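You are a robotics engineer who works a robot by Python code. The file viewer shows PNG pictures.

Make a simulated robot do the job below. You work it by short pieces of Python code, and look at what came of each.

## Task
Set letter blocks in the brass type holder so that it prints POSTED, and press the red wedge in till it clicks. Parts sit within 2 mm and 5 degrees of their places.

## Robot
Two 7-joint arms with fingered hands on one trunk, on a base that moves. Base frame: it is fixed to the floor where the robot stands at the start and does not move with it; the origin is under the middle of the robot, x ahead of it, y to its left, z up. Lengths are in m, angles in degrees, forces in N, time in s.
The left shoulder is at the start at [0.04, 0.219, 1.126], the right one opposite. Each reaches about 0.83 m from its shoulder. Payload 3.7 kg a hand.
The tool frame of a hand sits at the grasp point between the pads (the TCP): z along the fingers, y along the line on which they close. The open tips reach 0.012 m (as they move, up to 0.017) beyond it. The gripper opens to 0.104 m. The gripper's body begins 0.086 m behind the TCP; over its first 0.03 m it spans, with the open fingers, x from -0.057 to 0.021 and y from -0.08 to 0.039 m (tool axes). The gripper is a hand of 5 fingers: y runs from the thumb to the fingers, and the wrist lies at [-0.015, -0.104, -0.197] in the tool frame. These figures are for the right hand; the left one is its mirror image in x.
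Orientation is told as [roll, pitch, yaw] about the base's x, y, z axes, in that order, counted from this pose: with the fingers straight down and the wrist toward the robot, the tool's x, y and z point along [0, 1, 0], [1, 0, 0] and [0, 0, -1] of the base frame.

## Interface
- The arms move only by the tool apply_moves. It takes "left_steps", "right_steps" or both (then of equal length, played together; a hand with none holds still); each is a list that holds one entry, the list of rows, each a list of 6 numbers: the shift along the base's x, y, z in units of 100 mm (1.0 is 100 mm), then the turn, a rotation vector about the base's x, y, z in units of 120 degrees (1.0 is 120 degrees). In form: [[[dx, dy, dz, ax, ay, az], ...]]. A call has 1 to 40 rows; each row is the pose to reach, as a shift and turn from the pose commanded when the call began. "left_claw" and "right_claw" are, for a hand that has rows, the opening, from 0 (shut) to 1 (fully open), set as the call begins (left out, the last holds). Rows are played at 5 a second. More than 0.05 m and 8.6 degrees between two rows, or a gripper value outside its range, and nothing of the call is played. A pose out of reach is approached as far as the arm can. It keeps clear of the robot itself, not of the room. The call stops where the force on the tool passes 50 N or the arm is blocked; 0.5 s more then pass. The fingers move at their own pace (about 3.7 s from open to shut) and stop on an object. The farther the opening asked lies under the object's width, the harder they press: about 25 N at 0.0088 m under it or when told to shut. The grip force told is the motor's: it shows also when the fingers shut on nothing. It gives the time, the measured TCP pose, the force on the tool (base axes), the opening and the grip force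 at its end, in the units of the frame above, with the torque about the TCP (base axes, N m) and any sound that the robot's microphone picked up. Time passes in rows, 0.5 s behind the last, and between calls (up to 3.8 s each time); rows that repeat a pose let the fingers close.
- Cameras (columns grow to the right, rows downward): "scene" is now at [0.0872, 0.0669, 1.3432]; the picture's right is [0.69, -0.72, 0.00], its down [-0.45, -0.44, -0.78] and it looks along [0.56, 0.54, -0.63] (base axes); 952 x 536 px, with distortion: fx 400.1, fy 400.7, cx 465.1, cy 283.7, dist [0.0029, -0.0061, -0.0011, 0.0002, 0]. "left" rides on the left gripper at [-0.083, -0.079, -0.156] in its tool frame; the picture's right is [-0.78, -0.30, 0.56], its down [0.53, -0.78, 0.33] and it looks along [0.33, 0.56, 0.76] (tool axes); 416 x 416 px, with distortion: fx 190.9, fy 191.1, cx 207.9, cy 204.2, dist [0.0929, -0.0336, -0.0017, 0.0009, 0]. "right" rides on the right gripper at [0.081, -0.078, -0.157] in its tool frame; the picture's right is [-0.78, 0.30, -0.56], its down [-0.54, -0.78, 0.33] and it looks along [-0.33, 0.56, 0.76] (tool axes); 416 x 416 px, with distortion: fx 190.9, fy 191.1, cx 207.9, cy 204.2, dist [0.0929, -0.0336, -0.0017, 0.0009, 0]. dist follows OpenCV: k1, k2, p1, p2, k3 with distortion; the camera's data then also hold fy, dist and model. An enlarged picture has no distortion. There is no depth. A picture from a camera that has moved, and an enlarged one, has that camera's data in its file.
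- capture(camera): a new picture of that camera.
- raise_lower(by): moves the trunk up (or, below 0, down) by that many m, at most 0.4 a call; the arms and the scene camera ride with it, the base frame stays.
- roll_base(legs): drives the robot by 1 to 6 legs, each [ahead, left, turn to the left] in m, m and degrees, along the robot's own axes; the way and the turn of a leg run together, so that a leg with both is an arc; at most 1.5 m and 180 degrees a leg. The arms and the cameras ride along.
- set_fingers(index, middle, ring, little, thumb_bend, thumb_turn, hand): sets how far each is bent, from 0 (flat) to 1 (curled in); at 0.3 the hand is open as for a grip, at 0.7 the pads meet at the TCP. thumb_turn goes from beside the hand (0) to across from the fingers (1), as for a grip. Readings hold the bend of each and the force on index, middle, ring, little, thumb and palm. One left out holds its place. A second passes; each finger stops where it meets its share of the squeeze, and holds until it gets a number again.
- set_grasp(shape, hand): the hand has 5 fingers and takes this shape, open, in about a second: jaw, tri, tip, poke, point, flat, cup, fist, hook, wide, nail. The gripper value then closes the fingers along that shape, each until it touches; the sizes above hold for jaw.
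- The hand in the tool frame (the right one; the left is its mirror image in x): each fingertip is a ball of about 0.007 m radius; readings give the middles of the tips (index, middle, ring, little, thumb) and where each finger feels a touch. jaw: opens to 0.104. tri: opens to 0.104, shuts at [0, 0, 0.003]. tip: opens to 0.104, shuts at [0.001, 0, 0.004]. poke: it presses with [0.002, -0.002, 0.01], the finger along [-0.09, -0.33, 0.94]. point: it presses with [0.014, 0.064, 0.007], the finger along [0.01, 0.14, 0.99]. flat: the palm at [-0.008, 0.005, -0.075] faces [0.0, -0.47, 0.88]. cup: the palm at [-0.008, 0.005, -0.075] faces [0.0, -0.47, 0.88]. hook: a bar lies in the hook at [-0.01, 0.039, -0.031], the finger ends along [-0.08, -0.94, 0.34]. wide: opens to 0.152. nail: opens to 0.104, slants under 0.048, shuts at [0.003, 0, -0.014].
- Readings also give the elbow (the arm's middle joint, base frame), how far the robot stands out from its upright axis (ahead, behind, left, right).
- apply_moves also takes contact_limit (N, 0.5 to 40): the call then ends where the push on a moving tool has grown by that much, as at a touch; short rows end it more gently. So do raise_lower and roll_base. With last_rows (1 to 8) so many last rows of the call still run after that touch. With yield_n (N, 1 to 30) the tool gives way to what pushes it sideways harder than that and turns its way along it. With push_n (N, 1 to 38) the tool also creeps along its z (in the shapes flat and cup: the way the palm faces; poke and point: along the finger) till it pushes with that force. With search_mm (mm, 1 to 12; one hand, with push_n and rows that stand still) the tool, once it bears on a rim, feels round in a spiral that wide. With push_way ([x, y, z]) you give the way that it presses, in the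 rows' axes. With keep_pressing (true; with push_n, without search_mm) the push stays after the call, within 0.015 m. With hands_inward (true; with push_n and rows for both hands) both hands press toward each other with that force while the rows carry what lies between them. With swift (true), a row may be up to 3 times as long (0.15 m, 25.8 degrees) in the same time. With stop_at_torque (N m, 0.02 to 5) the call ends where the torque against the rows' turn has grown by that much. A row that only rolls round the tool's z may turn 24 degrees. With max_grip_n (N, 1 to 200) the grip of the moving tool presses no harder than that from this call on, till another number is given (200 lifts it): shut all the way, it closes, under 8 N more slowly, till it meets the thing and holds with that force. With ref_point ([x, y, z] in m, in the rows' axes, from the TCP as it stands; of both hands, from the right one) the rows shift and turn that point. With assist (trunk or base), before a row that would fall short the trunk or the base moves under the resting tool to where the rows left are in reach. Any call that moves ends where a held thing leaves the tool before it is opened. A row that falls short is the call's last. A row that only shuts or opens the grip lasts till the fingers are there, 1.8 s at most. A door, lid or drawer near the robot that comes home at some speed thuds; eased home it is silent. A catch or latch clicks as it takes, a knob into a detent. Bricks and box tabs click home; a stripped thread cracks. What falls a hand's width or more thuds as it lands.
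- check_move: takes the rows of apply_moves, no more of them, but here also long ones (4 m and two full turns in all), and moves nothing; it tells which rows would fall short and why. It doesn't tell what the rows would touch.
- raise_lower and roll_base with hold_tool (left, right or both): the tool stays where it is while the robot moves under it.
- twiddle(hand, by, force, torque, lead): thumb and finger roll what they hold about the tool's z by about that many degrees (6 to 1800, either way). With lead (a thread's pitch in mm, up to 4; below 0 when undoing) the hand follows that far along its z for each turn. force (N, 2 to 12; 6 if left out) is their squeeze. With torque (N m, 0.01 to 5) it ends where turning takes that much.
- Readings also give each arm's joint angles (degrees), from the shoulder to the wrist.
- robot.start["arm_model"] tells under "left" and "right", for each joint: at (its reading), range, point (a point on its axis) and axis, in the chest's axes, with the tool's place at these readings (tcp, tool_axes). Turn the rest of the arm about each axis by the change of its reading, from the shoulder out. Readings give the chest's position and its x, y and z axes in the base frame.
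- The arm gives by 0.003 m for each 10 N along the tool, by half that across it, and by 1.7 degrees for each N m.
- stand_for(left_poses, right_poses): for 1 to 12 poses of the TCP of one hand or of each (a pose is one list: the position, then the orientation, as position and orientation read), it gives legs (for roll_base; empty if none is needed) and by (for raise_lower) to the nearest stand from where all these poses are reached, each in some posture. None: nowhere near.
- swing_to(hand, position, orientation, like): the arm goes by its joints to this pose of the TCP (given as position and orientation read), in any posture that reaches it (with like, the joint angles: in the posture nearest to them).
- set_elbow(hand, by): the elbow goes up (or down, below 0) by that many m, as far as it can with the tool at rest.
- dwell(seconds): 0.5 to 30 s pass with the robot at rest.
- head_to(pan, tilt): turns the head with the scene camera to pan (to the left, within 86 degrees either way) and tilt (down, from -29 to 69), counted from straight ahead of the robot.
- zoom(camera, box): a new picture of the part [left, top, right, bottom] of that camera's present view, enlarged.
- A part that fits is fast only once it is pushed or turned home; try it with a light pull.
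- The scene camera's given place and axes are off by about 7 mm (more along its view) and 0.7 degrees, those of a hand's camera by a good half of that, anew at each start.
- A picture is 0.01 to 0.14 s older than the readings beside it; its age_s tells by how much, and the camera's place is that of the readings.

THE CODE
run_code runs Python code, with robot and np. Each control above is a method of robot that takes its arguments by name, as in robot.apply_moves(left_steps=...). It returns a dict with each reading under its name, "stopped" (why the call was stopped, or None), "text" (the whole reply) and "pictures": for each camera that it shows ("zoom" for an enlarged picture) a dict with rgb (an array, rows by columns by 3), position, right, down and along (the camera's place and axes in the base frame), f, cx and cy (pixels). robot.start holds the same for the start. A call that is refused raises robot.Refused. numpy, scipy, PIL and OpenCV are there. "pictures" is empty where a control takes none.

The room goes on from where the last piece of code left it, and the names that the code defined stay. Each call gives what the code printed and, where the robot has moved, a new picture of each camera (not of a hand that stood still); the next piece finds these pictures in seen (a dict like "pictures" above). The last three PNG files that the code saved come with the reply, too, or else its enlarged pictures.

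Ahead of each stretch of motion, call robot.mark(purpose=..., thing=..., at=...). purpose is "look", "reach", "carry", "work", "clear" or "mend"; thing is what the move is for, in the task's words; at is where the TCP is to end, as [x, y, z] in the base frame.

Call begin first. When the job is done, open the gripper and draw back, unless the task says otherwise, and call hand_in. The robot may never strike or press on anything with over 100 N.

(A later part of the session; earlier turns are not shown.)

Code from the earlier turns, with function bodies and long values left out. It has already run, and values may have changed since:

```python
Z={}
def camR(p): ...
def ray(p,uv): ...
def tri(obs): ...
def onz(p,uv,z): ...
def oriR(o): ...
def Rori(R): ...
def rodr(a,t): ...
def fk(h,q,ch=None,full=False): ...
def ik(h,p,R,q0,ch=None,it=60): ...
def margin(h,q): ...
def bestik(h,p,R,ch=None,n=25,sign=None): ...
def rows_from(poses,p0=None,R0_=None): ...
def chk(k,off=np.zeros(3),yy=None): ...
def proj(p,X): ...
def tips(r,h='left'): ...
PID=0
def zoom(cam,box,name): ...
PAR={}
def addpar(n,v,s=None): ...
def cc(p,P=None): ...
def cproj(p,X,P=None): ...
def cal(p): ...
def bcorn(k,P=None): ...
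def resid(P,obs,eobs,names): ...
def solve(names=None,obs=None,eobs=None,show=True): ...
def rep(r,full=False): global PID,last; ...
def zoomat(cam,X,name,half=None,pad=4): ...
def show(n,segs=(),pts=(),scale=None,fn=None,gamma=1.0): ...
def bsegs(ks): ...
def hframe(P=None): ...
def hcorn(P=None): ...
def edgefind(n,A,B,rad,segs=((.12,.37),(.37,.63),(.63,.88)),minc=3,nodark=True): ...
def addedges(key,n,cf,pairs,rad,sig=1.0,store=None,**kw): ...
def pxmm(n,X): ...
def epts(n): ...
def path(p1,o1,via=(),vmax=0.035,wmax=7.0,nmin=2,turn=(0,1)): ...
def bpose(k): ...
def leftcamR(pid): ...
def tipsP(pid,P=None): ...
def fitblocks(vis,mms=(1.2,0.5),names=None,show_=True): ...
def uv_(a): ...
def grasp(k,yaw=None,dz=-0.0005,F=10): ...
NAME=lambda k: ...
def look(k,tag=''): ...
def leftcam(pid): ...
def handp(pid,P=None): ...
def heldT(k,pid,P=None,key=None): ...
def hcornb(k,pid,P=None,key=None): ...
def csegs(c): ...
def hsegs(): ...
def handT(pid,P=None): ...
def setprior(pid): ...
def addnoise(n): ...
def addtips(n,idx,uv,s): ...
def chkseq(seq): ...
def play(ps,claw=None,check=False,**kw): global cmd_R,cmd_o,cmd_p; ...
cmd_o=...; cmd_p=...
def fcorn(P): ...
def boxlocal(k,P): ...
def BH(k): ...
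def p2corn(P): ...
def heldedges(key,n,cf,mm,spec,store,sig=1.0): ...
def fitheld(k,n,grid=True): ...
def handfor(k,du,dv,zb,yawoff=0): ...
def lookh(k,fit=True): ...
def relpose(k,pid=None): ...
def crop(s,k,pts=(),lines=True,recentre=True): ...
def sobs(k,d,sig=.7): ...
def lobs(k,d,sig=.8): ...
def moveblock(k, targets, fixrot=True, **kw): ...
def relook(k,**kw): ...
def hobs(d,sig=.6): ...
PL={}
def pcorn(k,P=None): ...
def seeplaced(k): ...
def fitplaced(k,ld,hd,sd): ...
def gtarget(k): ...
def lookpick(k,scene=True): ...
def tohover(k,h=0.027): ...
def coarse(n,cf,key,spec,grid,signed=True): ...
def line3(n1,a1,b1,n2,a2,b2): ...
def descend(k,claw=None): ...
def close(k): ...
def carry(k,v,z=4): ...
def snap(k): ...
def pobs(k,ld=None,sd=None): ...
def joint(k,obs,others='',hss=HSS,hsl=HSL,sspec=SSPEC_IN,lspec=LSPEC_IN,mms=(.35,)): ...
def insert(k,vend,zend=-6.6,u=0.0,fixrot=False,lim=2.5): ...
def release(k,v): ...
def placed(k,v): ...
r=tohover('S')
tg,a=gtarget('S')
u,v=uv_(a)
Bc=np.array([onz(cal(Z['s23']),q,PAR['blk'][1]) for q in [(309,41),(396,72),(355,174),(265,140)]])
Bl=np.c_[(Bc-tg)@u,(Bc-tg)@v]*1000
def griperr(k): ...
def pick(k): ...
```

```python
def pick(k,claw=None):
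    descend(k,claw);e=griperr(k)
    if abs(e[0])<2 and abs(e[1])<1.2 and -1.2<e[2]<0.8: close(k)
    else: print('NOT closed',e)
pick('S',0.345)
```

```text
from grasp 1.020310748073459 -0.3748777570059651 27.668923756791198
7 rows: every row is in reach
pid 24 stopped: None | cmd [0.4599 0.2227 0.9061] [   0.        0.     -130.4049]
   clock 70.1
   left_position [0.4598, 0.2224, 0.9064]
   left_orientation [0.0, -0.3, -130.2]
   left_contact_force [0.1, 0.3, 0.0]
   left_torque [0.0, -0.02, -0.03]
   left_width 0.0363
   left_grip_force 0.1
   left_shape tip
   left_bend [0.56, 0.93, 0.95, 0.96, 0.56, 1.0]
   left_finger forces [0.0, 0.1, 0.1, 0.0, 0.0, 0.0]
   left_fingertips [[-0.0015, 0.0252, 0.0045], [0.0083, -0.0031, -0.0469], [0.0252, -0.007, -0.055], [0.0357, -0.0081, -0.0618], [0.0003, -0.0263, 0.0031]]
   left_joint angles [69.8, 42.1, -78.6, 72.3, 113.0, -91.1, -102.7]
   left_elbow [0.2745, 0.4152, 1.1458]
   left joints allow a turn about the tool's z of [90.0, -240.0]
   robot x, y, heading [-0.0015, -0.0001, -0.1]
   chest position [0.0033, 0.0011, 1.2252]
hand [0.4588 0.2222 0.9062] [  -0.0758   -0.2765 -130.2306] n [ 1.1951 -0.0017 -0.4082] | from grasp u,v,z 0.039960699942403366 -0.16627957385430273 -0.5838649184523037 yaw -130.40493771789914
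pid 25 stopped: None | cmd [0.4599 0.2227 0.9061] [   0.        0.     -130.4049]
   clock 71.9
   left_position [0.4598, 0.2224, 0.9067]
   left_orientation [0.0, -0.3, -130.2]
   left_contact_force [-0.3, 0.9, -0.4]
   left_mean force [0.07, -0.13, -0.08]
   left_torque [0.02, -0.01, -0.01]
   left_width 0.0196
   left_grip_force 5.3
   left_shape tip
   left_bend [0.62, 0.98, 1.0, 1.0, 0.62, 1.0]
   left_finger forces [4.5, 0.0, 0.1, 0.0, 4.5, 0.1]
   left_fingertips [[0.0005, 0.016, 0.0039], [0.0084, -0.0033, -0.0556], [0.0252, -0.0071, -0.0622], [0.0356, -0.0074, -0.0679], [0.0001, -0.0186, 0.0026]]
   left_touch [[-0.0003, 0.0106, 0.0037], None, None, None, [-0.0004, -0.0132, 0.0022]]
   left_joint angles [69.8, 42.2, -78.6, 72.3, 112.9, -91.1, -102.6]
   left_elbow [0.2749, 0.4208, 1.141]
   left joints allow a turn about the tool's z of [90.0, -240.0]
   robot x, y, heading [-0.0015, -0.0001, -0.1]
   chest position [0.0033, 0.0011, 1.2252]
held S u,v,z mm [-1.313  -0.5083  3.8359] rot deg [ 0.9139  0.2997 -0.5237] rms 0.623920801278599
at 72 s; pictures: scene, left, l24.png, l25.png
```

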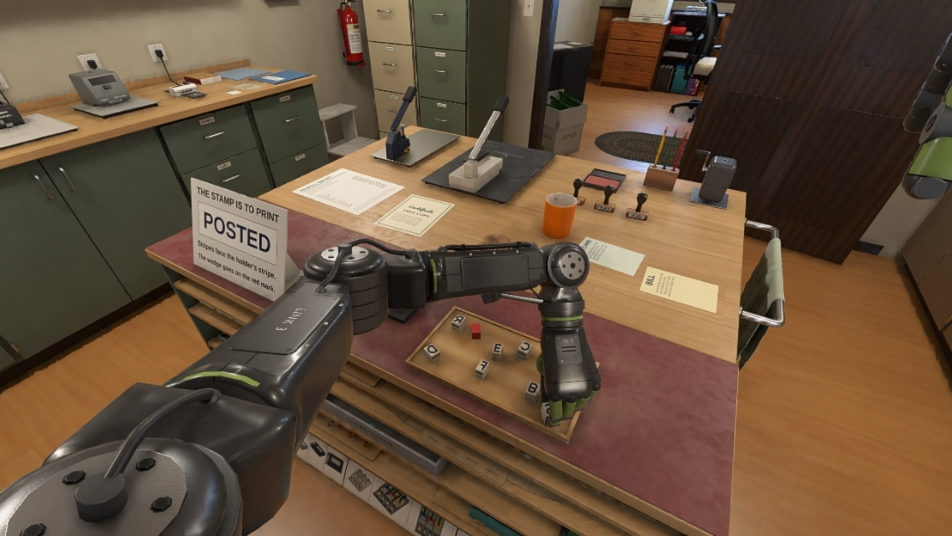

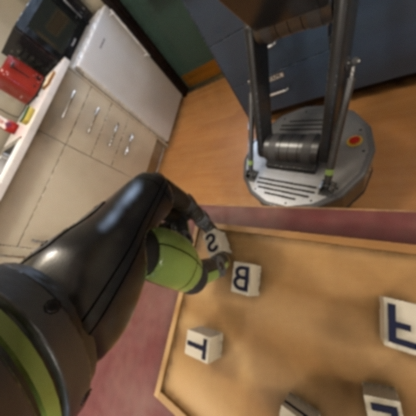

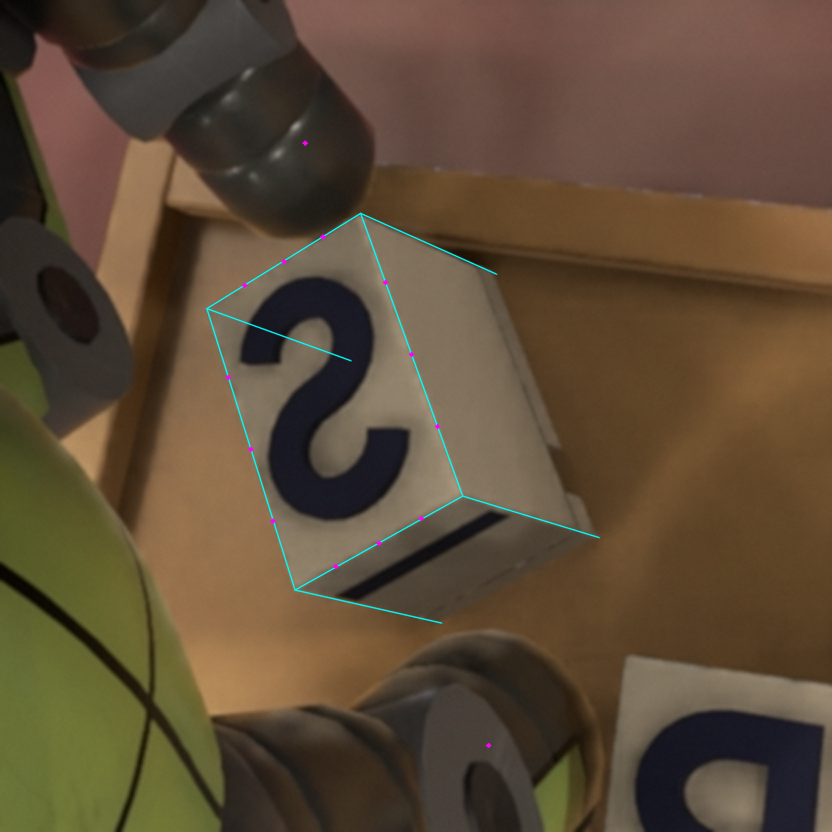

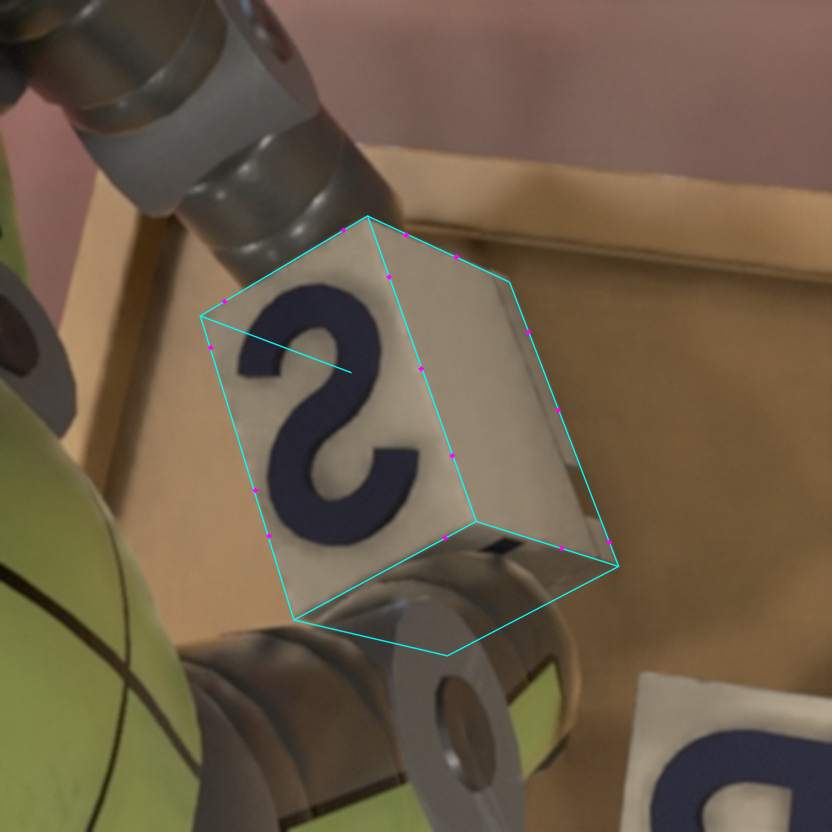

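```python
r=carry('S',-11.5)
if r: snap('S')
```

```text
least height over the rim on the way in 0.0313549177054262
38 rows: every row is in reach
pid 26 stopped: None | cmd [0.4692 0.6351 0.9995] [-0.9153 -0.2955 14.4714]
   clock 79.6
   left_position [0.4678, 0.6351, 0.9987]
   left_orientation [-0.7, -0.2, 14.2]
   left_contact_force [0.3, 0.1, -0.9]
   left_torque [0.0, 0.0, -0.02]
   left_width 0.0209
   left_grip_force 5.0
   left_shape tip
   left_bend [0.62, 0.99, 1.0, 1.0, 0.61, 1.0]
   left_finger forces [4.8, 0.0, 0.0, 0.1, 4.7, 0.0]
   left_fingertips [[0.0005, 0.016, 0.0039], [0.0078, -0.0017, -0.057], [0.0246, -0.0049, -0.064], [0.0367, -0.0051, -0.0709], [-0.0004, -0.0174, 0.0017]]
   left_touch [[0.0, 0.0123, 0.0036], None, None, None, [-0.0003, -0.0121, 0.0028]]
   left_joint angles [69.1, 85.9, -72.3, 72.3, 89.8, -49.2, 0.6]
   left_elbow [0.0813, 0.5347, 1.2164]
   left joints allow a turn about the tool's z of [50.0, -130.0]
   robot x, y, heading [-0.0015, -0.0001, -0.1]
   chest position [0.0012, 0.0036, 1.2248]
at 80 s; pictures: scene, left, s26.png, l26.png
```

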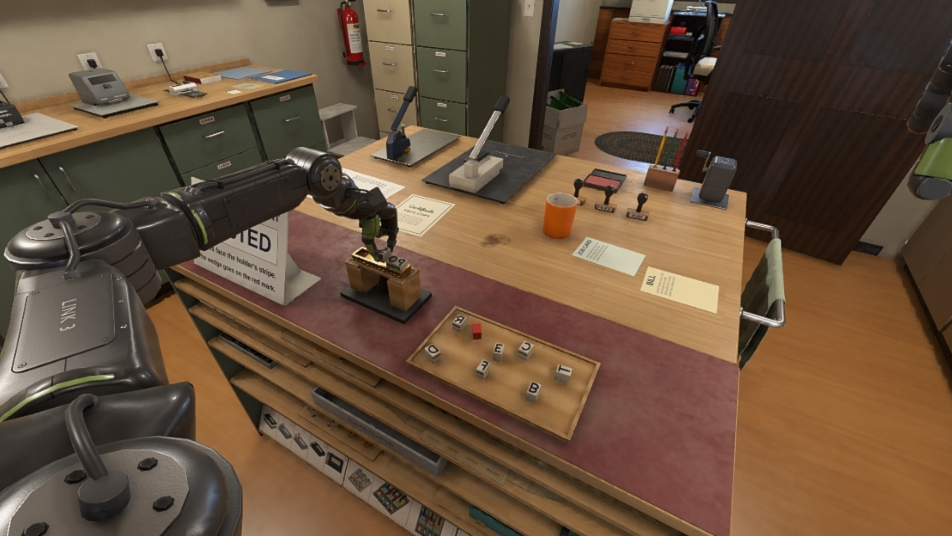

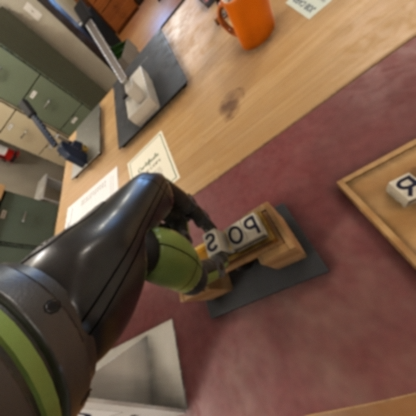

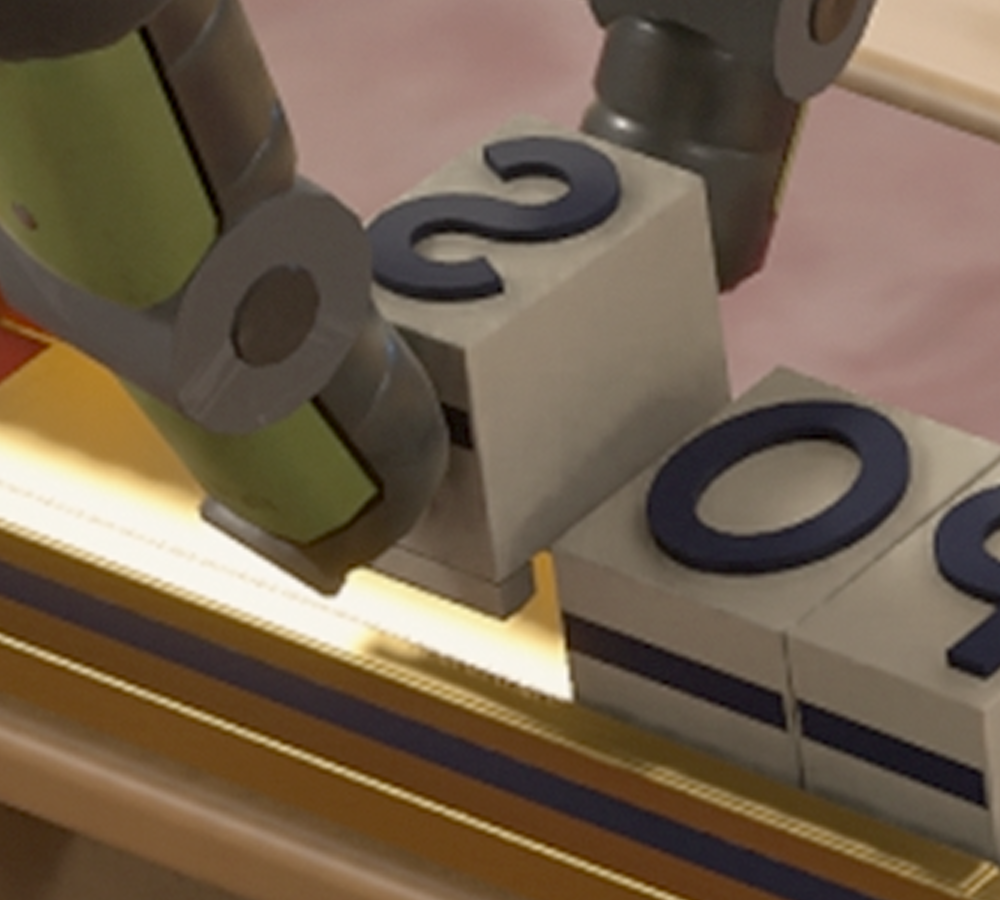

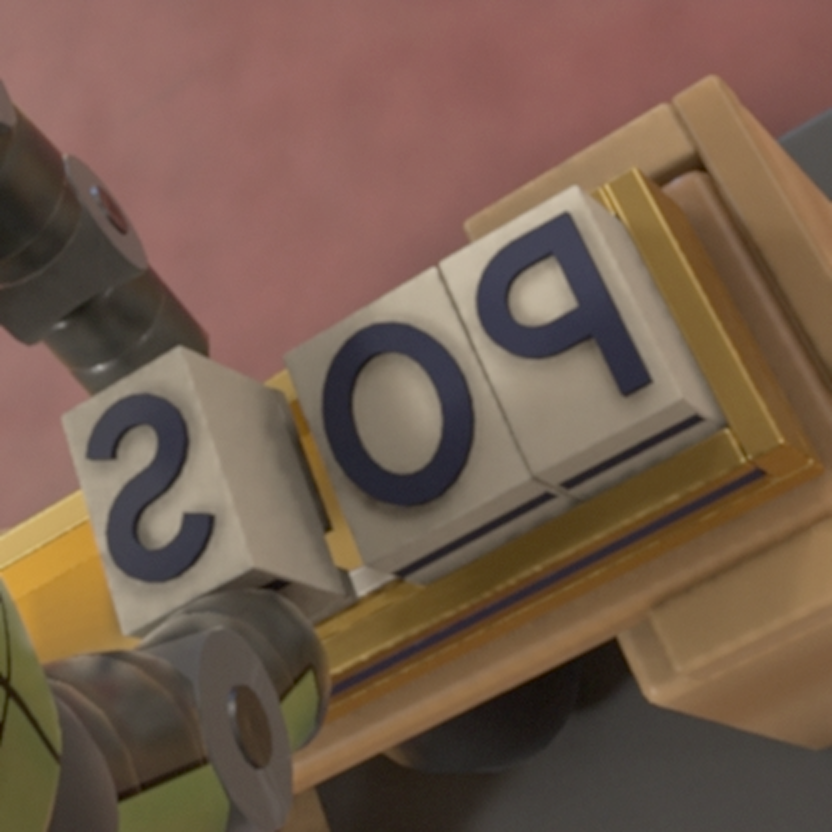

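```python
ob=[sobs('S',{2:(522,115),3:(705,178),0:(468,347),4:(503,619)}),lobs('S',{3:(181,345),2:(61,417),0:(253,567),1:(122,636),4:(357,597),7:(282,392)}),hobs({3:(636,167),0:(781,446)})]+pobs('O',{3:(437,264),2:(284,355),0:(532,476),1:(363,567)},{2:(779,365),0:(786,631),1:(551,546)})
HSS=[((0,1),((.03,.15),(.15,.3),(.55,.7),(.7,.85),(.85,.95))),((1,2),((.15,.5),(.5,.85))),((3,0),((.1,.5),(.5,.9)))]
HSL=[((0,3),((.1,.35),(.35,.65),(.65,.9))),((3,2),((.004,.022),)),((0,1),((.004,.022),(.035,.1),(.1,.2),(.2,.3)))]
st=joint('S',ob,'O',hss=HSS,hsl=HSL)
```

```text
corners only [  0.2588 -11.1797   4.0699] [-0.221   0.8703 -0.916 ]
held [-0.5785  0.081   3.493 ] [ 0.5816  1.0633 -1.1971] rms 0.9776202573535848
bottom centre in holder mm [  0.246  -11.0588   4.    ] rot [-0.1266  0.8872 -0.9719] hand [0.4694 0.635  0.9998] [-0.7082 -0.1684 14.1773] n [-0.5332 -0.5902  1.321 ] [ 0.0947 -0.0741 -0.0012]
placed O [  0.0778 -33.2218  -9.1063] [-0.0537  0.1184 -0.0978]
at 80 s; pictures: s26.png, l26.png
```

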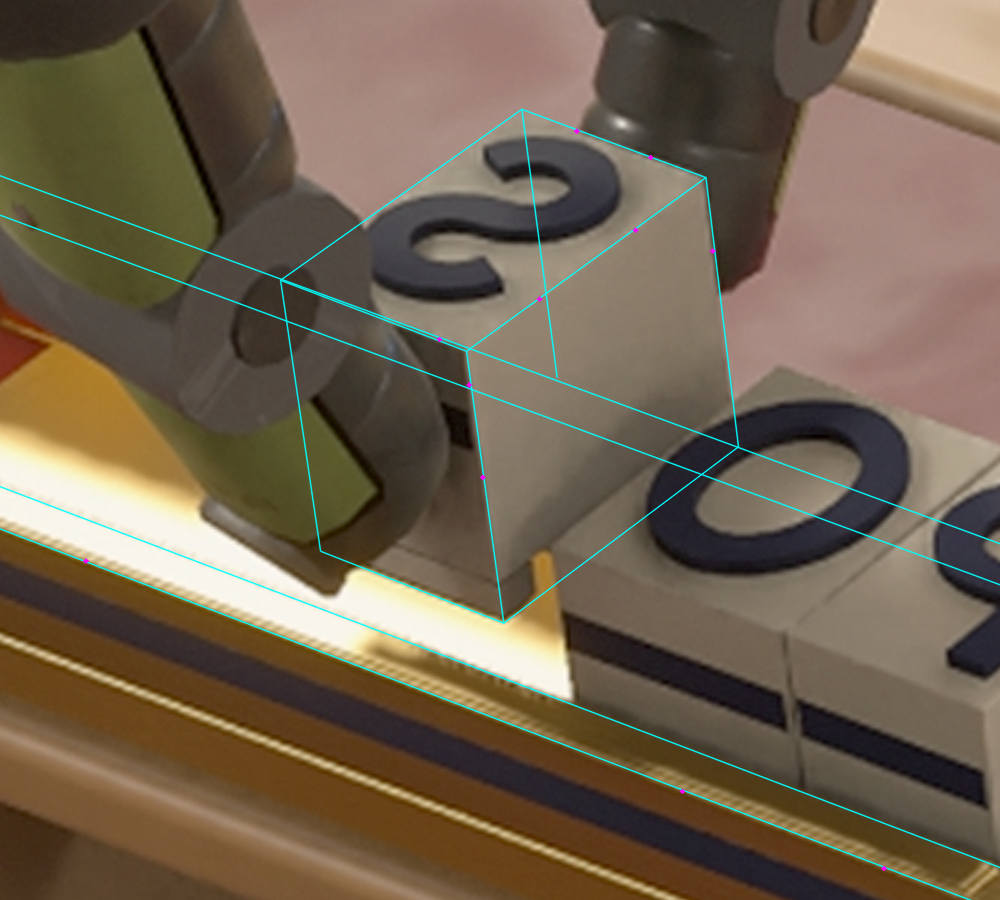

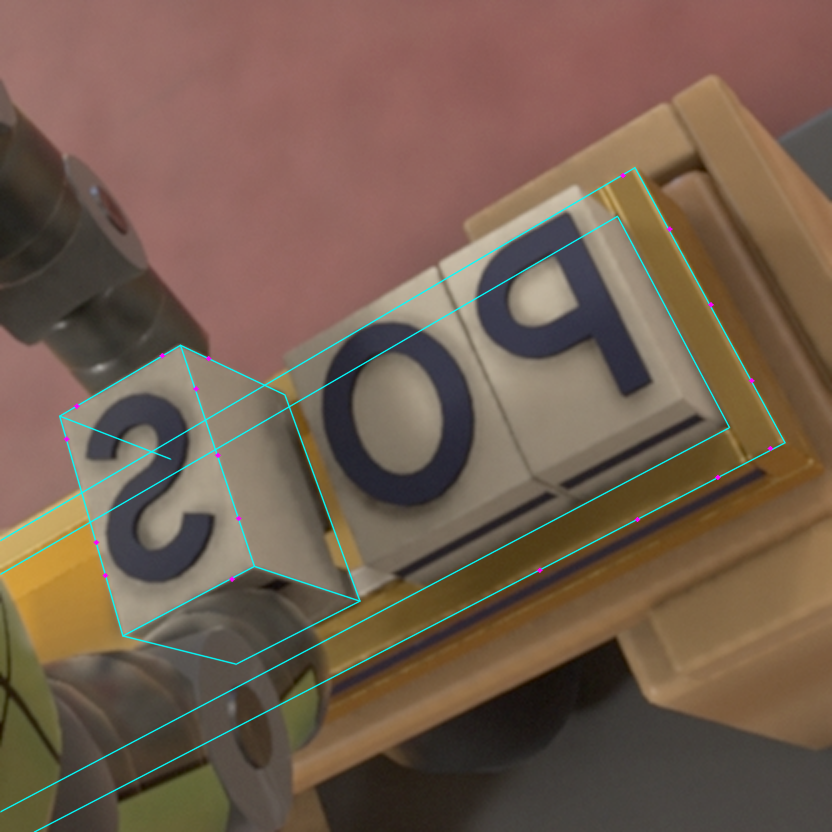

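```python
r=insert('S',-16.7,zend=-6.0)
snap('S')
```

```text
pid 27 stopped: None | cmd [0.4703 0.6295 0.9895] [-0.9153 -0.2955 14.4714]
   clock 82.5
   left_position [0.4699, 0.6296, 0.9903]
   left_orientation [-0.7, -0.2, 14.2]
   left_contact_force [-1.1, 1.1, -0.2]
   left_torque [-0.02, 0.0, -0.01]
   left_width 0.0201
   left_grip_force 4.7
   left_shape tip
   left_bend [0.62, 0.99, 1.0, 1.0, 0.62, 1.0]
   left_finger forces [4.5, 0.1, 0.0, 0.1, 4.6, 0.1]
   left_fingertips [[0.0005, 0.016, 0.0039], [0.0078, -0.0017, -0.057], [0.0246, -0.0049, -0.064], [0.0367, -0.0051, -0.0709], [0.0002, -0.0183, 0.003]]
   left_touch [[0.0, 0.0106, 0.0041], None, None, None, [0.0009, -0.0126, 0.0029]]
   left_joint angles [67.9, 85.6, -72.9, 73.1, 89.3, -47.5, 1.9]
   left_elbow [0.0821, 0.5356, 1.2163]
   left joints allow a turn about the tool's z of [50.0, -130.0]
   robot x, y, heading [-0.0015, -0.0001, -0.1]
   chest position [0.0011, 0.0038, 1.2248]
at 83 s; pictures: scene, left, s27.png, l27.png
```

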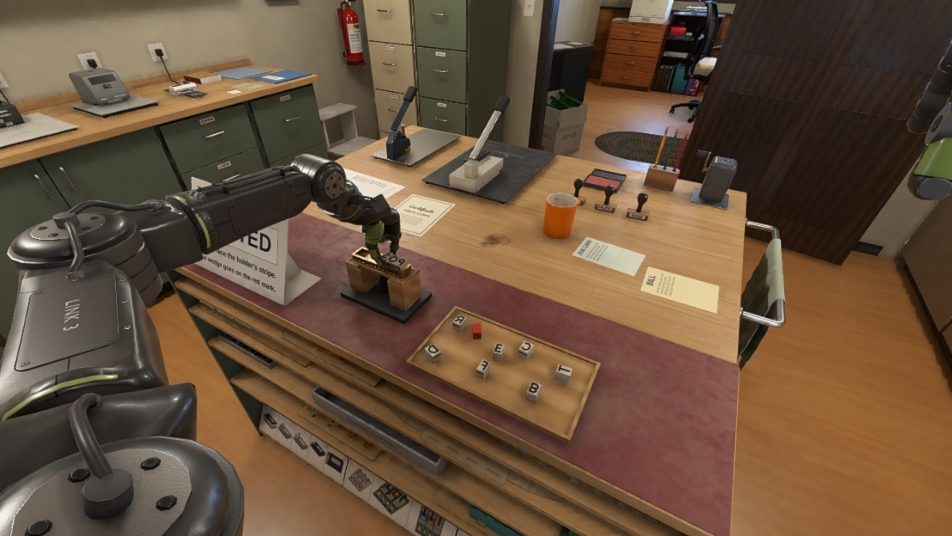

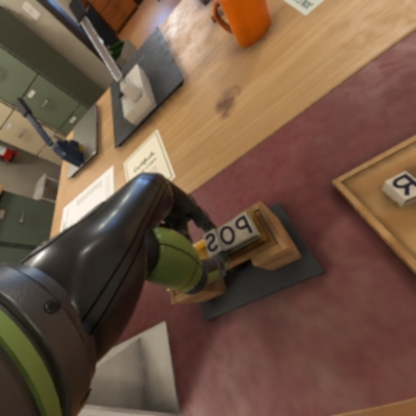

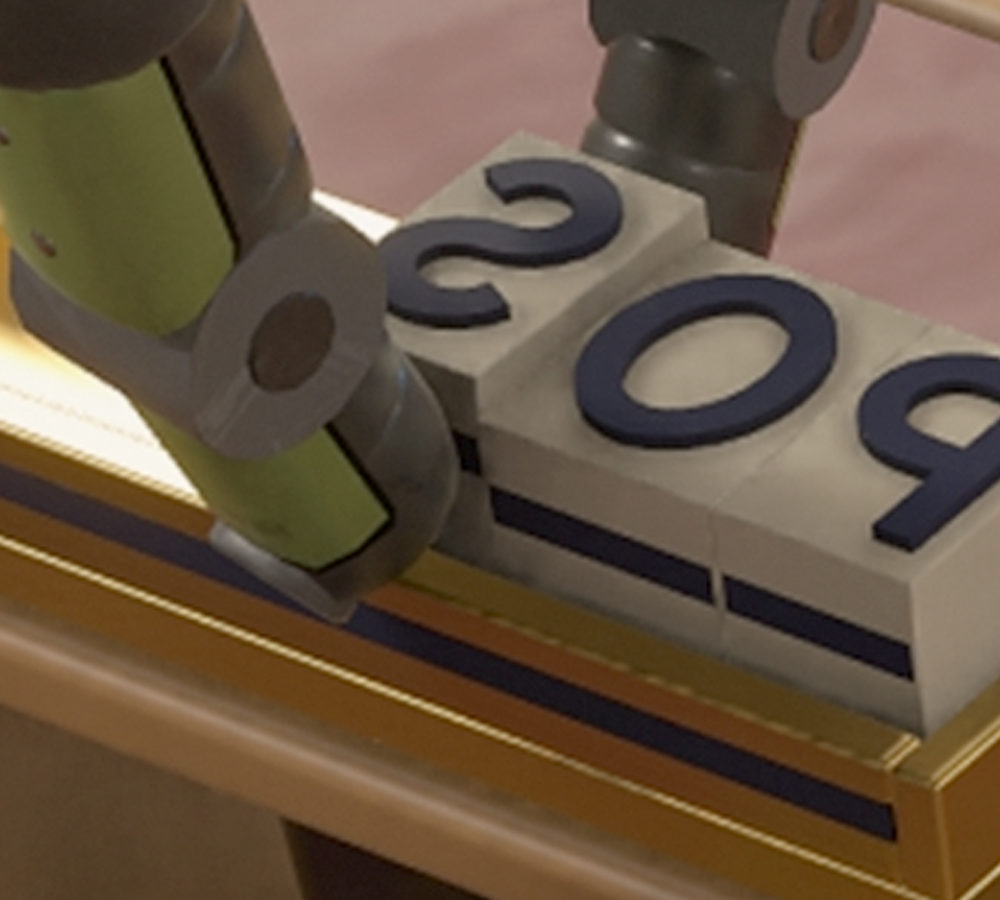

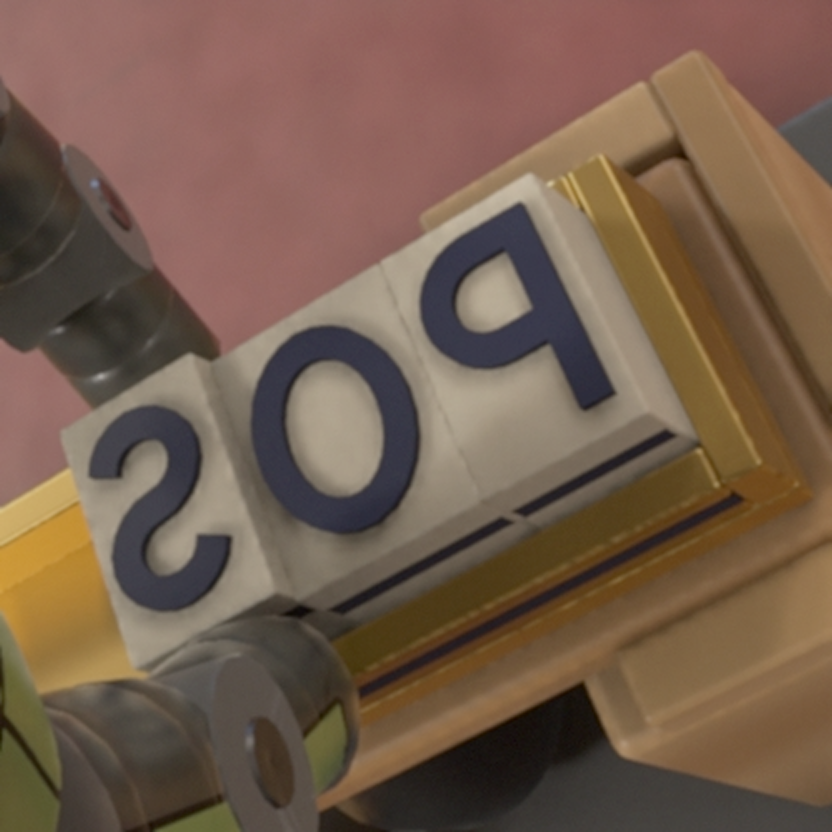

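```python
placed('P',-50.8);placed('O',-33.3)
release('S',-16.05)
def hoverpath(k,h=0.027):
    tg,a=gtarget(k);t=tg+[0,0,h]
    ps=path(t,[0,0,a],via=[cmd_p+[0,0,0.05],0.8*cmd_p+0.2*t+[0,0,0.075],t+[0,0,0.10],t+[0,0,0.04]],turn=(.1,.92),vmax=0.035,wmax=8.2);ps.append(ps[-1]);return ps
ps=hoverpath('T');play(ps+[(gtarget('T')[0],ps[-1][1])],check='only')
```

```text
pid 28 stopped: None | cmd [0.4703 0.6295 0.9895] [-0.9153 -0.2955 14.4714]
   clock 84.0
   left_position [0.4702, 0.6291, 0.9905]
   left_orientation [-0.7, -0.2, 14.1]
   left_contact_force [-0.5, -0.4, -0.3]
   left_mean force [-0.19, 0.22, -0.02]
   left_torque [-0.01, -0.02, 0.01]
   left_width 0.0394
   left_grip_force 0.1
   left_shape tip
   left_bend [0.54, 0.93, 0.96, 0.97, 0.54, 1.0]
   left_finger forces [0.0, 0.0, 0.0, 0.0, 0.0, 0.0]
   left_fingertips [[0.0003, 0.0277, 0.0038], [0.008, -0.0048, -0.048], [0.0248, -0.0063, -0.056], [0.0361, -0.0088, -0.0632], [0.0001, -0.0275, 0.0033]]
   left_joint angles [67.9, 85.6, -72.9, 73.1, 89.3, -47.5, 1.9]
   left_elbow [0.0821, 0.5356, 1.2163]
   left joints allow a turn about the tool's z of [50.0, -130.0]
   robot x, y, heading [-0.0015, -0.0001, -0.1]
   chest position [0.0012, 0.0036, 1.2248]
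22 rows: every row is in reach
at 84 s; pictures: scene, left, s28.png, l28.png
```

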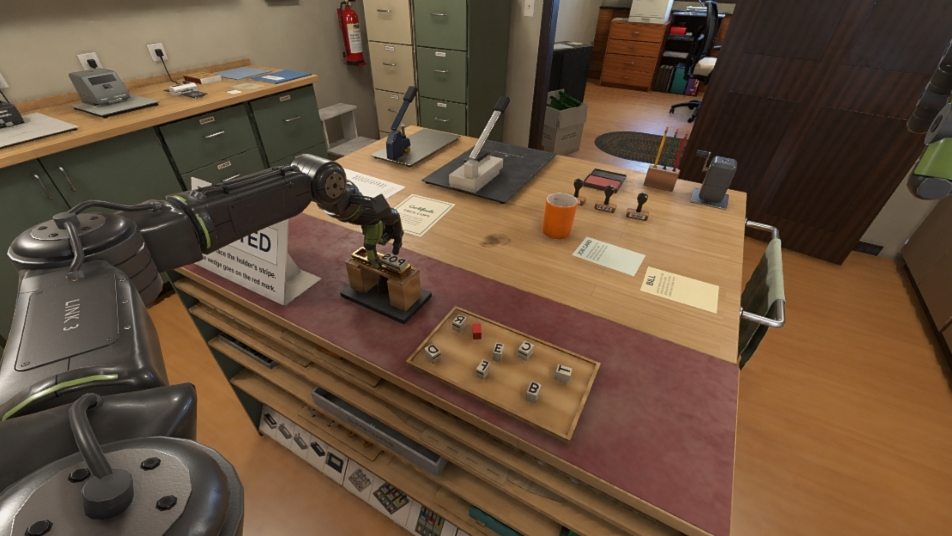

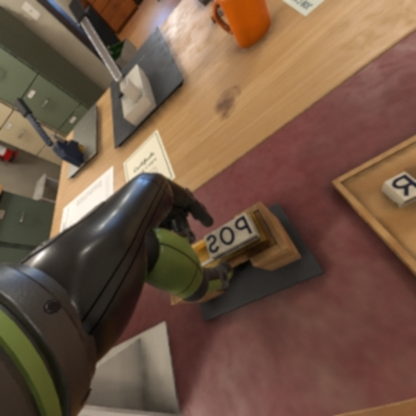

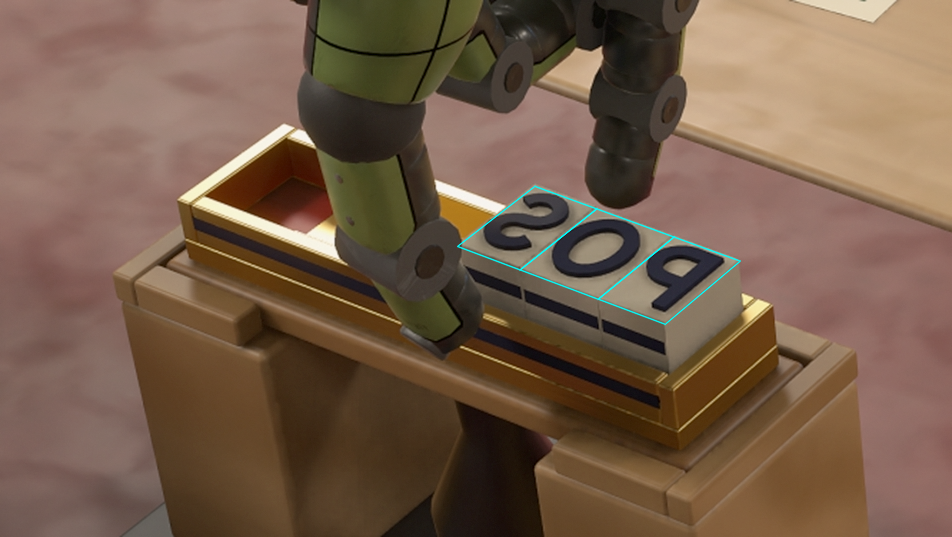

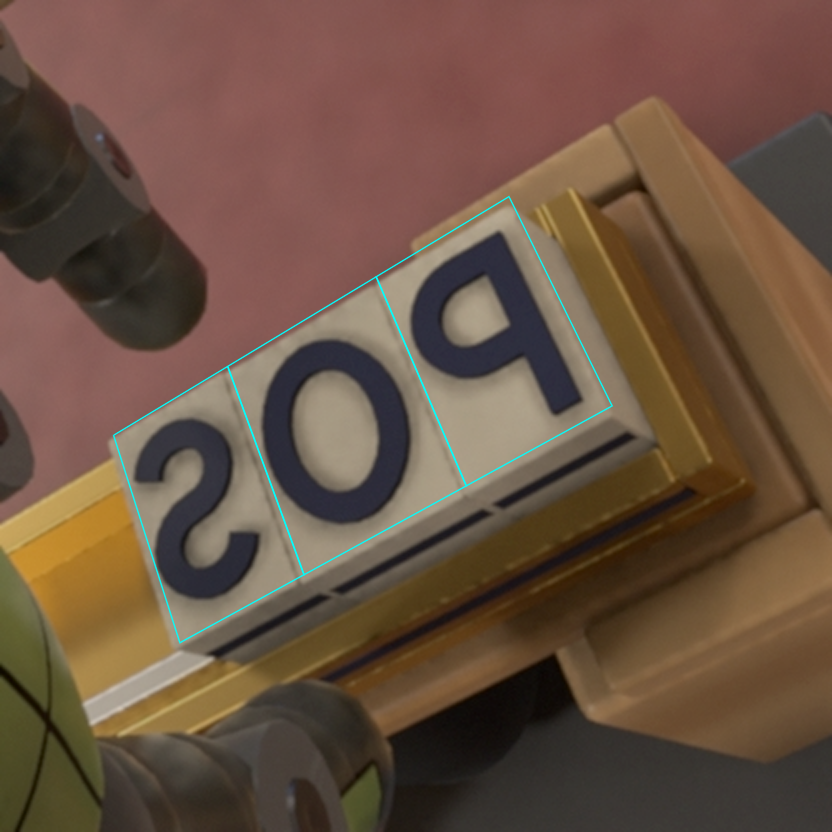

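```python
r=tohover('T')
if r: lookpick('T')
```

```text
21 rows: every row is in reach
pid 29 stopped: None | cmd [0.5391 0.2497 0.9338] [  0.       0.     111.0103]
   clock 88.6
   left_position [0.5394, 0.2485, 0.9334]
   left_orientation [0.0, -0.1, 111.0]
   left_contact_force [1.3, 0.0, 0.6]
   left_torque [0.03, -0.03, 0.0]
   left_width 0.0394
   left_grip_force 0.0
   left_shape tip
   left_bend [0.54, 0.93, 0.95, 0.96, 0.54, 1.0]
   left_finger forces [0.0, 0.0, 0.0, 0.0, 0.0, 0.0]
   left_fingertips [[0.0003, 0.0277, 0.0038], [0.008, -0.0048, -0.048], [0.0251, -0.007, -0.0549], [0.0378, -0.0077, -0.0621], [0.0001, -0.0275, 0.0033]]
   left_joint angles [89.5, 22.2, -108.7, 66.3, 81.3, -106.1, 154.3]
   left_elbow [0.3387, 0.3188, 1.2189]
   left joints allow a turn about the tool's z of [130.0, -40.0]
   robot x, y, heading [-0.0015, -0.0001, -0.1]
   chest position [0.0025, 0.0019, 1.2258]
hand [0.5389 0.249  0.9342] [ -0.0114  -0.0594 111.0022] n [1.3209 0.3368 0.7027] | from grasp u,v,z -0.5735071421182955 0.4528250488944383 27.378468775190456 yaw 111.01032544296767
at 89 s; pictures: scene, left, l29.png, s29.png
```

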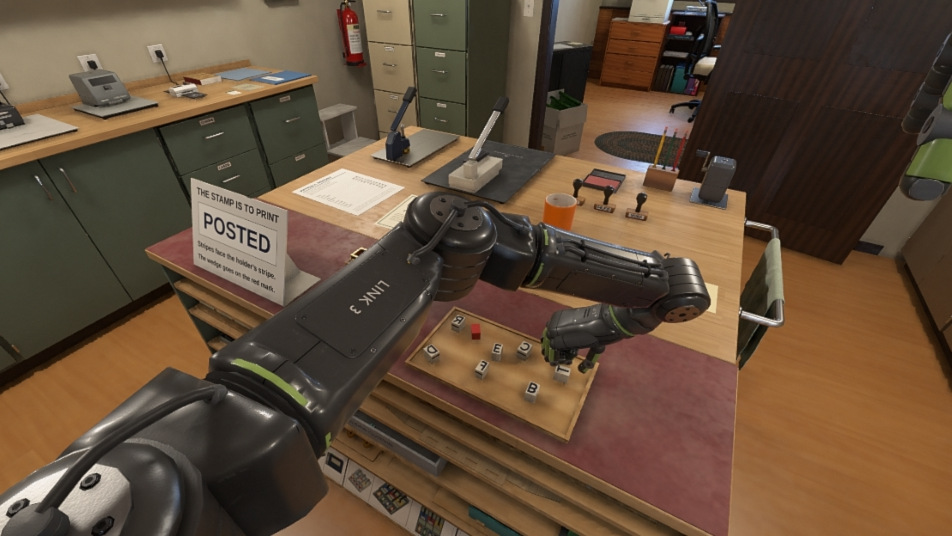

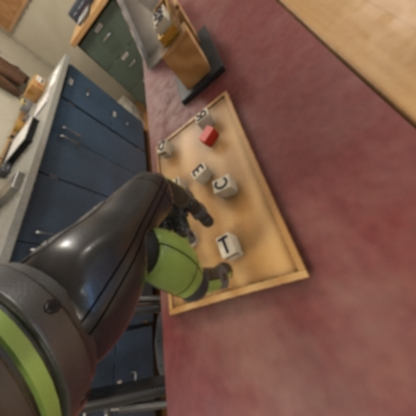

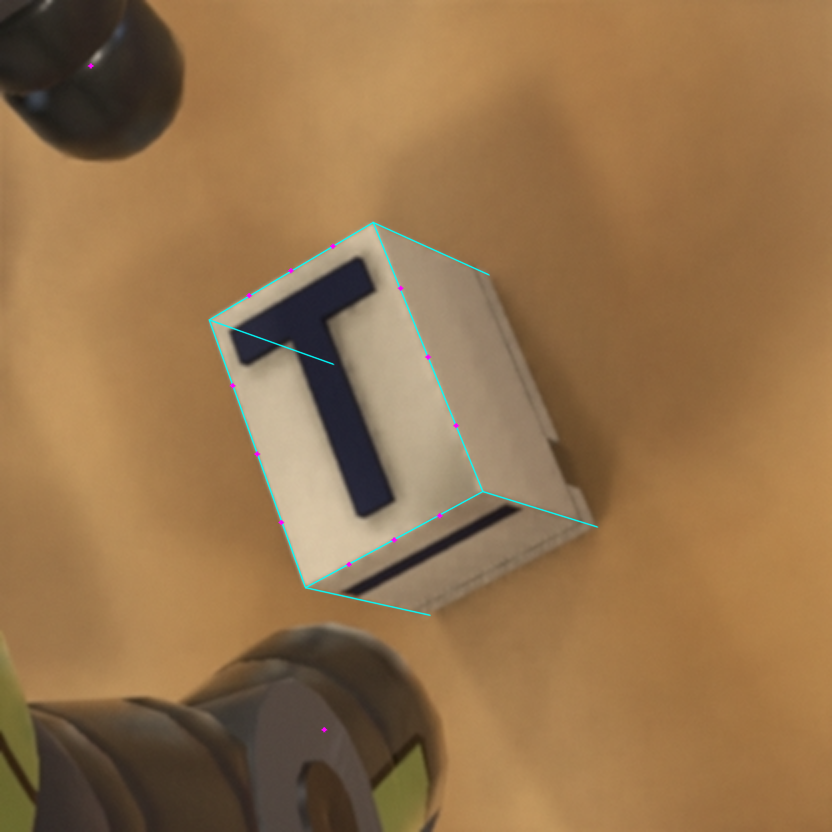

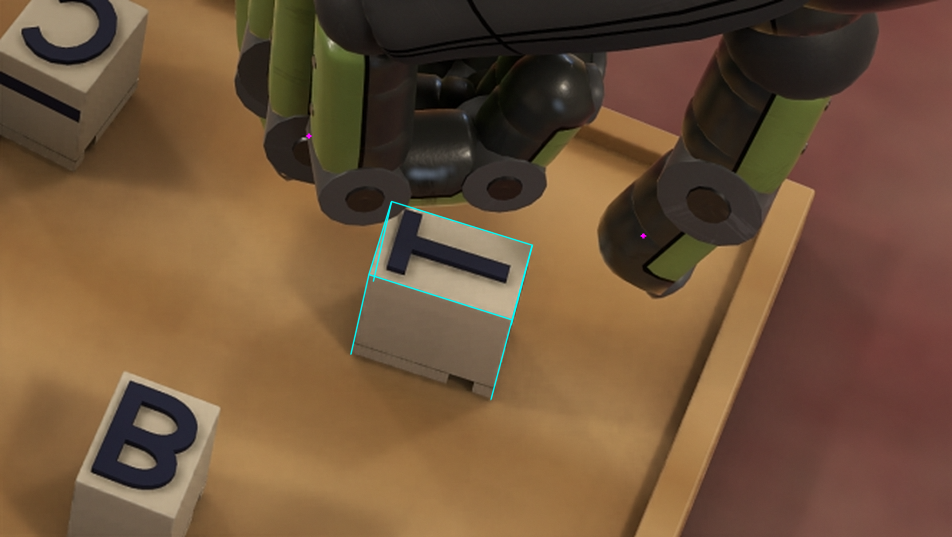

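```python
pick('T')
```

```text
from grasp -0.5735071421182955 0.4528250488944383 27.378468775190456
7 rows: every row is in reach
pid 30 stopped: None | cmd [0.5393 0.2504 0.9064] [  0.       0.     111.0103]
   clock 90.2
   left_position [0.5394, 0.2503, 0.906]
   left_orientation [0.0, -0.1, 111.0]
   left_contact_force [-0.6, 0.3, 0.3]
   left_torque [-0.01, 0.0, 0.02]
   left_width 0.0394
   left_grip_force 0.0
   left_shape tip
   left_bend [0.54, 0.93, 0.95, 0.96, 0.54, 1.0]
   left_finger forces [0.0, 0.1, 0.0, 0.1, 0.0, 0.0]
   left_fingertips [[0.0003, 0.0277, 0.0038], [0.008, -0.0048, -0.048], [0.0251, -0.007, -0.0549], [0.0378, -0.0077, -0.0621], [0.0001, -0.0275, 0.0033]]
   left_joint angles [86.5, 21.4, -109.0, 64.1, 79.7, -103.7, 154.2]
   left_elbow [0.3418, 0.3195, 1.2044]
   left joints allow a turn about the tool's z of [130.0, -40.0]
   robot x, y, heading [-0.0015, -0.0001, -0.1]
   chest position [0.0025, 0.002, 1.2258]
hand [0.5386 0.25   0.9063] [  0.0236  -0.0535 110.9518] n [-0.8245  0.4253 -0.0439] | from grasp u,v,z 0.5109736820855517 0.31958107214971565 -0.546230275385029 yaw 111.01032544296767
pid 31 stopped: None | cmd [0.5393 0.2504 0.9064] [  0.       0.     111.0103]
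   clock 92.0
   left_position [0.5394, 0.2505, 0.9065]
   left_orientation [0.0, -0.1, 111.0]
   left_contact_force [-0.7, 0.7, 0.1]
   left_mean force [0.07, 0.07, 0.23]
   left_torque [0.02, 0.03, 0.0]
   left_width 0.0193
   left_grip_force 5.6
   left_shape tip
   left_bend [0.63, 0.98, 0.99, 1.0, 0.61, 1.0]
   left_finger forces [5.3, 0.0, 0.0, 0.0, 5.3, 0.0]
   left_fingertips [[-0.0004, 0.0149, 0.0037], [0.0082, -0.0028, -0.054], [0.024, -0.0076, -0.0624], [0.0363, -0.008, -0.0687], [-0.0002, -0.0196, 0.003]]
   left_touch [[0.0002, 0.0099, 0.0041], None, None, None, [0.0, -0.0145, 0.0025]]
   left_joint angles [86.5, 21.4, -108.9, 64.2, 79.7, -103.8, 154.2]
   left_elbow [0.3405, 0.3161, 1.2019]
   left joints allow a turn about the tool's z of [130.0, -40.0]
   robot x, y, heading [-0.0015, -0.0001, -0.1]
   chest position [0.0025, 0.0019, 1.2258]
held T u,v,z mm [-2.5736 -0.6787  3.7985] rot deg [ 0.4277  0.0447 -0.3206] rms 1.291200080287909
at 92 s; pictures: scene, left, l30.png, l31.png
```

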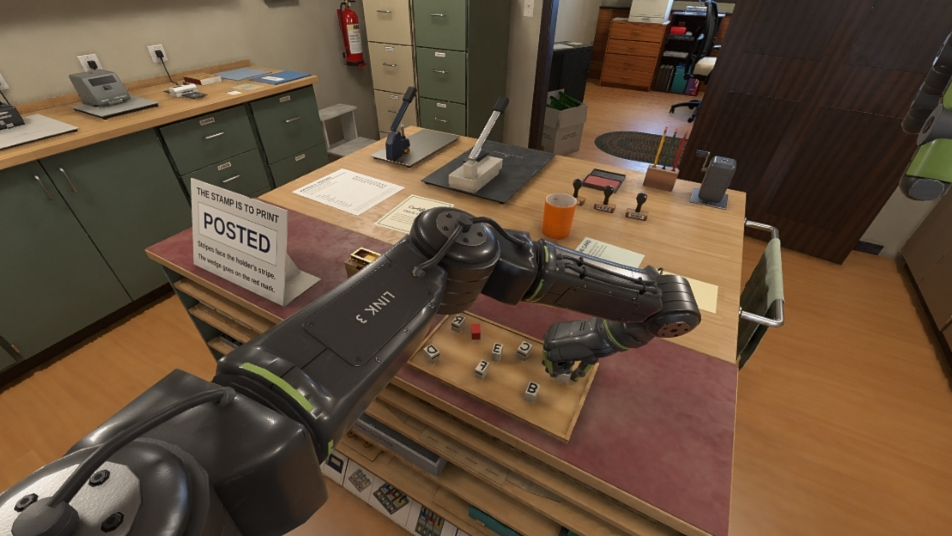

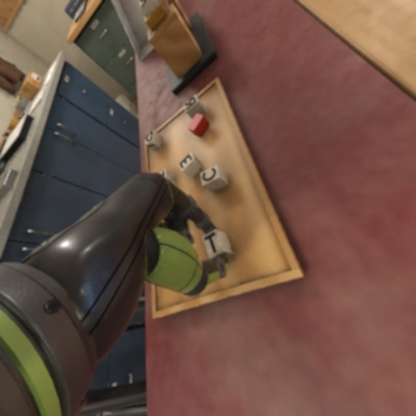

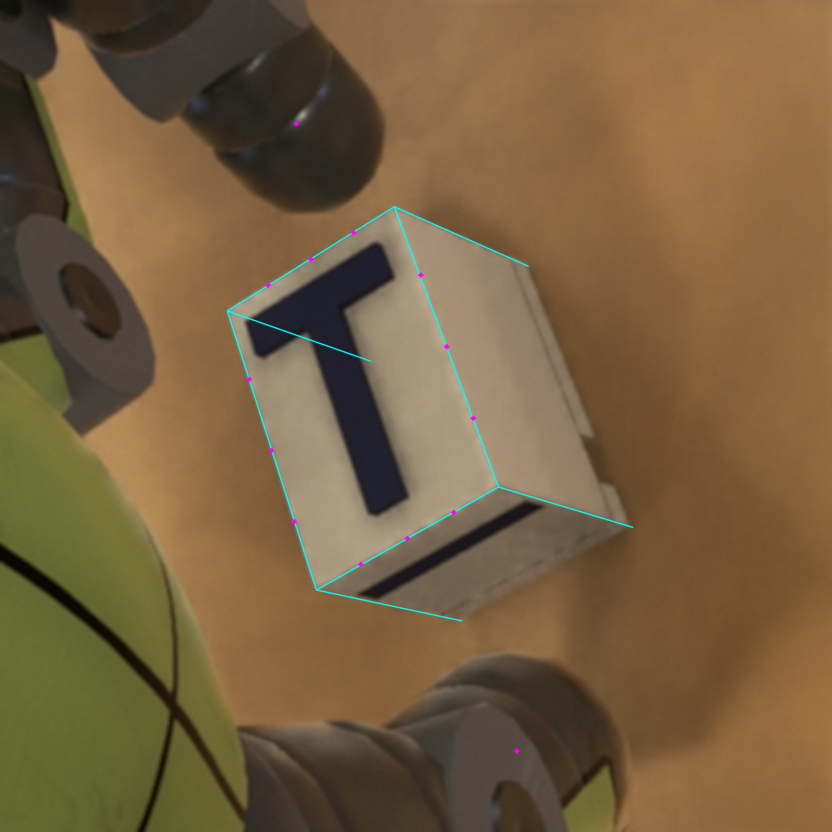

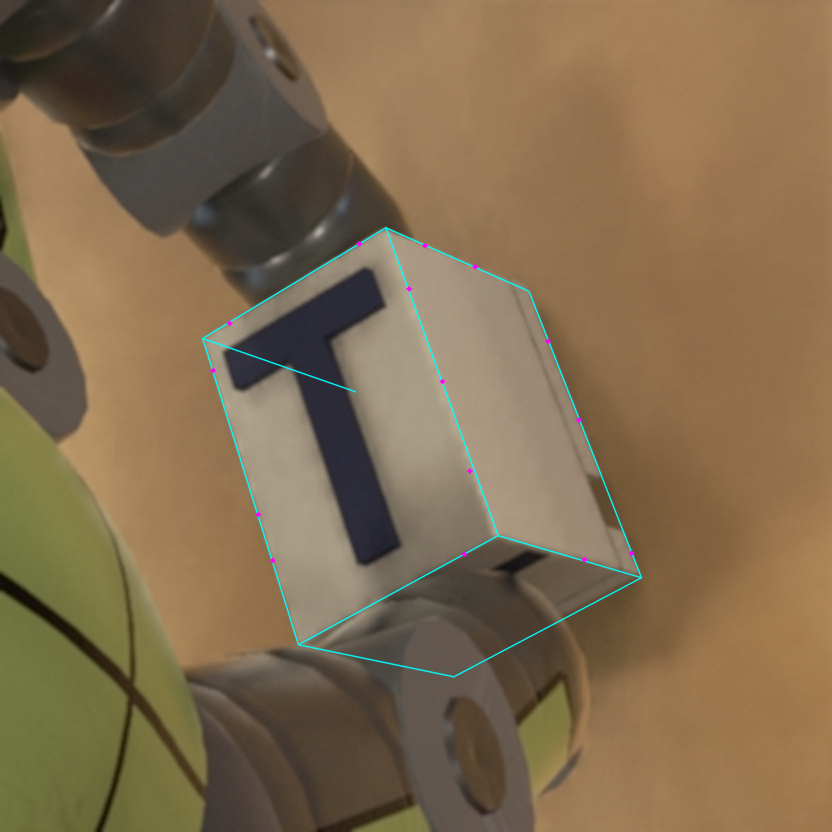

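```python
def snap(k):
    C=hcornb(k,PID); X=np.vstack([C,C-[0,0,0.004]]);s='s%d'%PID;l='l%d'%PID;prev='POSTEDW'['POSTEDW'.index(k)-1]
    zoomat('scene',np.vstack([X,hcorn()]),s,pad=3);zoomat('left',np.vstack([X,pcorn(prev)]),l,pad=8);zoomat('left',hcorn(),l+'w',pad=4);addnoise(s);addnoise(l)
    crop(s,k,lines=False);show(l,gamma=.7)
r=carry('T',4.3)
if r: snap('T')
```

```text
least height over the rim on the way in 0.03554015439415603
29 rows: every row is in reach
pid 32 stopped: None | cmd [0.4665 0.6509 0.9995] [-0.4279 -0.0435 14.2661]
   clock 98.3
   left_position [0.4679, 0.6512, 0.9983]
   left_orientation [-0.5, -0.2, 14.3]
   left_contact_force [0.1, -0.1, 0.4]
   left_torque [0.02, -0.01, -0.01]
   left_width 0.0193
   left_grip_force 4.8
   left_shape tip
   left_bend [0.63, 1.0, 1.0, 1.0, 0.61, 1.0]
   left_finger forces [5.4, 0.0, 0.0, 0.0, 5.3, 0.1]
   left_fingertips [[-0.0004, 0.0149, 0.0037], [0.0077, -0.0029, -0.0569], [0.0244, -0.0053, -0.0641], [0.0368, -0.0057, -0.0686], [-0.0002, -0.0196, 0.003]]
   left_touch [[-0.0006, 0.0098, 0.0037], None, None, None, [0.0005, -0.0142, 0.0031]]
   left_joint angles [107.2, 84.9, -115.3, 68.5, 97.1, -45.8, -3.7]
   left_elbow [0.0887, 0.5342, 1.2342]
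   left joints allow a turn about the tool's z of [40.0, -120.0]
   robot x, y, heading [-0.0015, -0.0001, -0.1]
   chest position [0.0025, 0.0039, 1.2261]
at 98 s; pictures: scene, left, s32.png, l32.png
```

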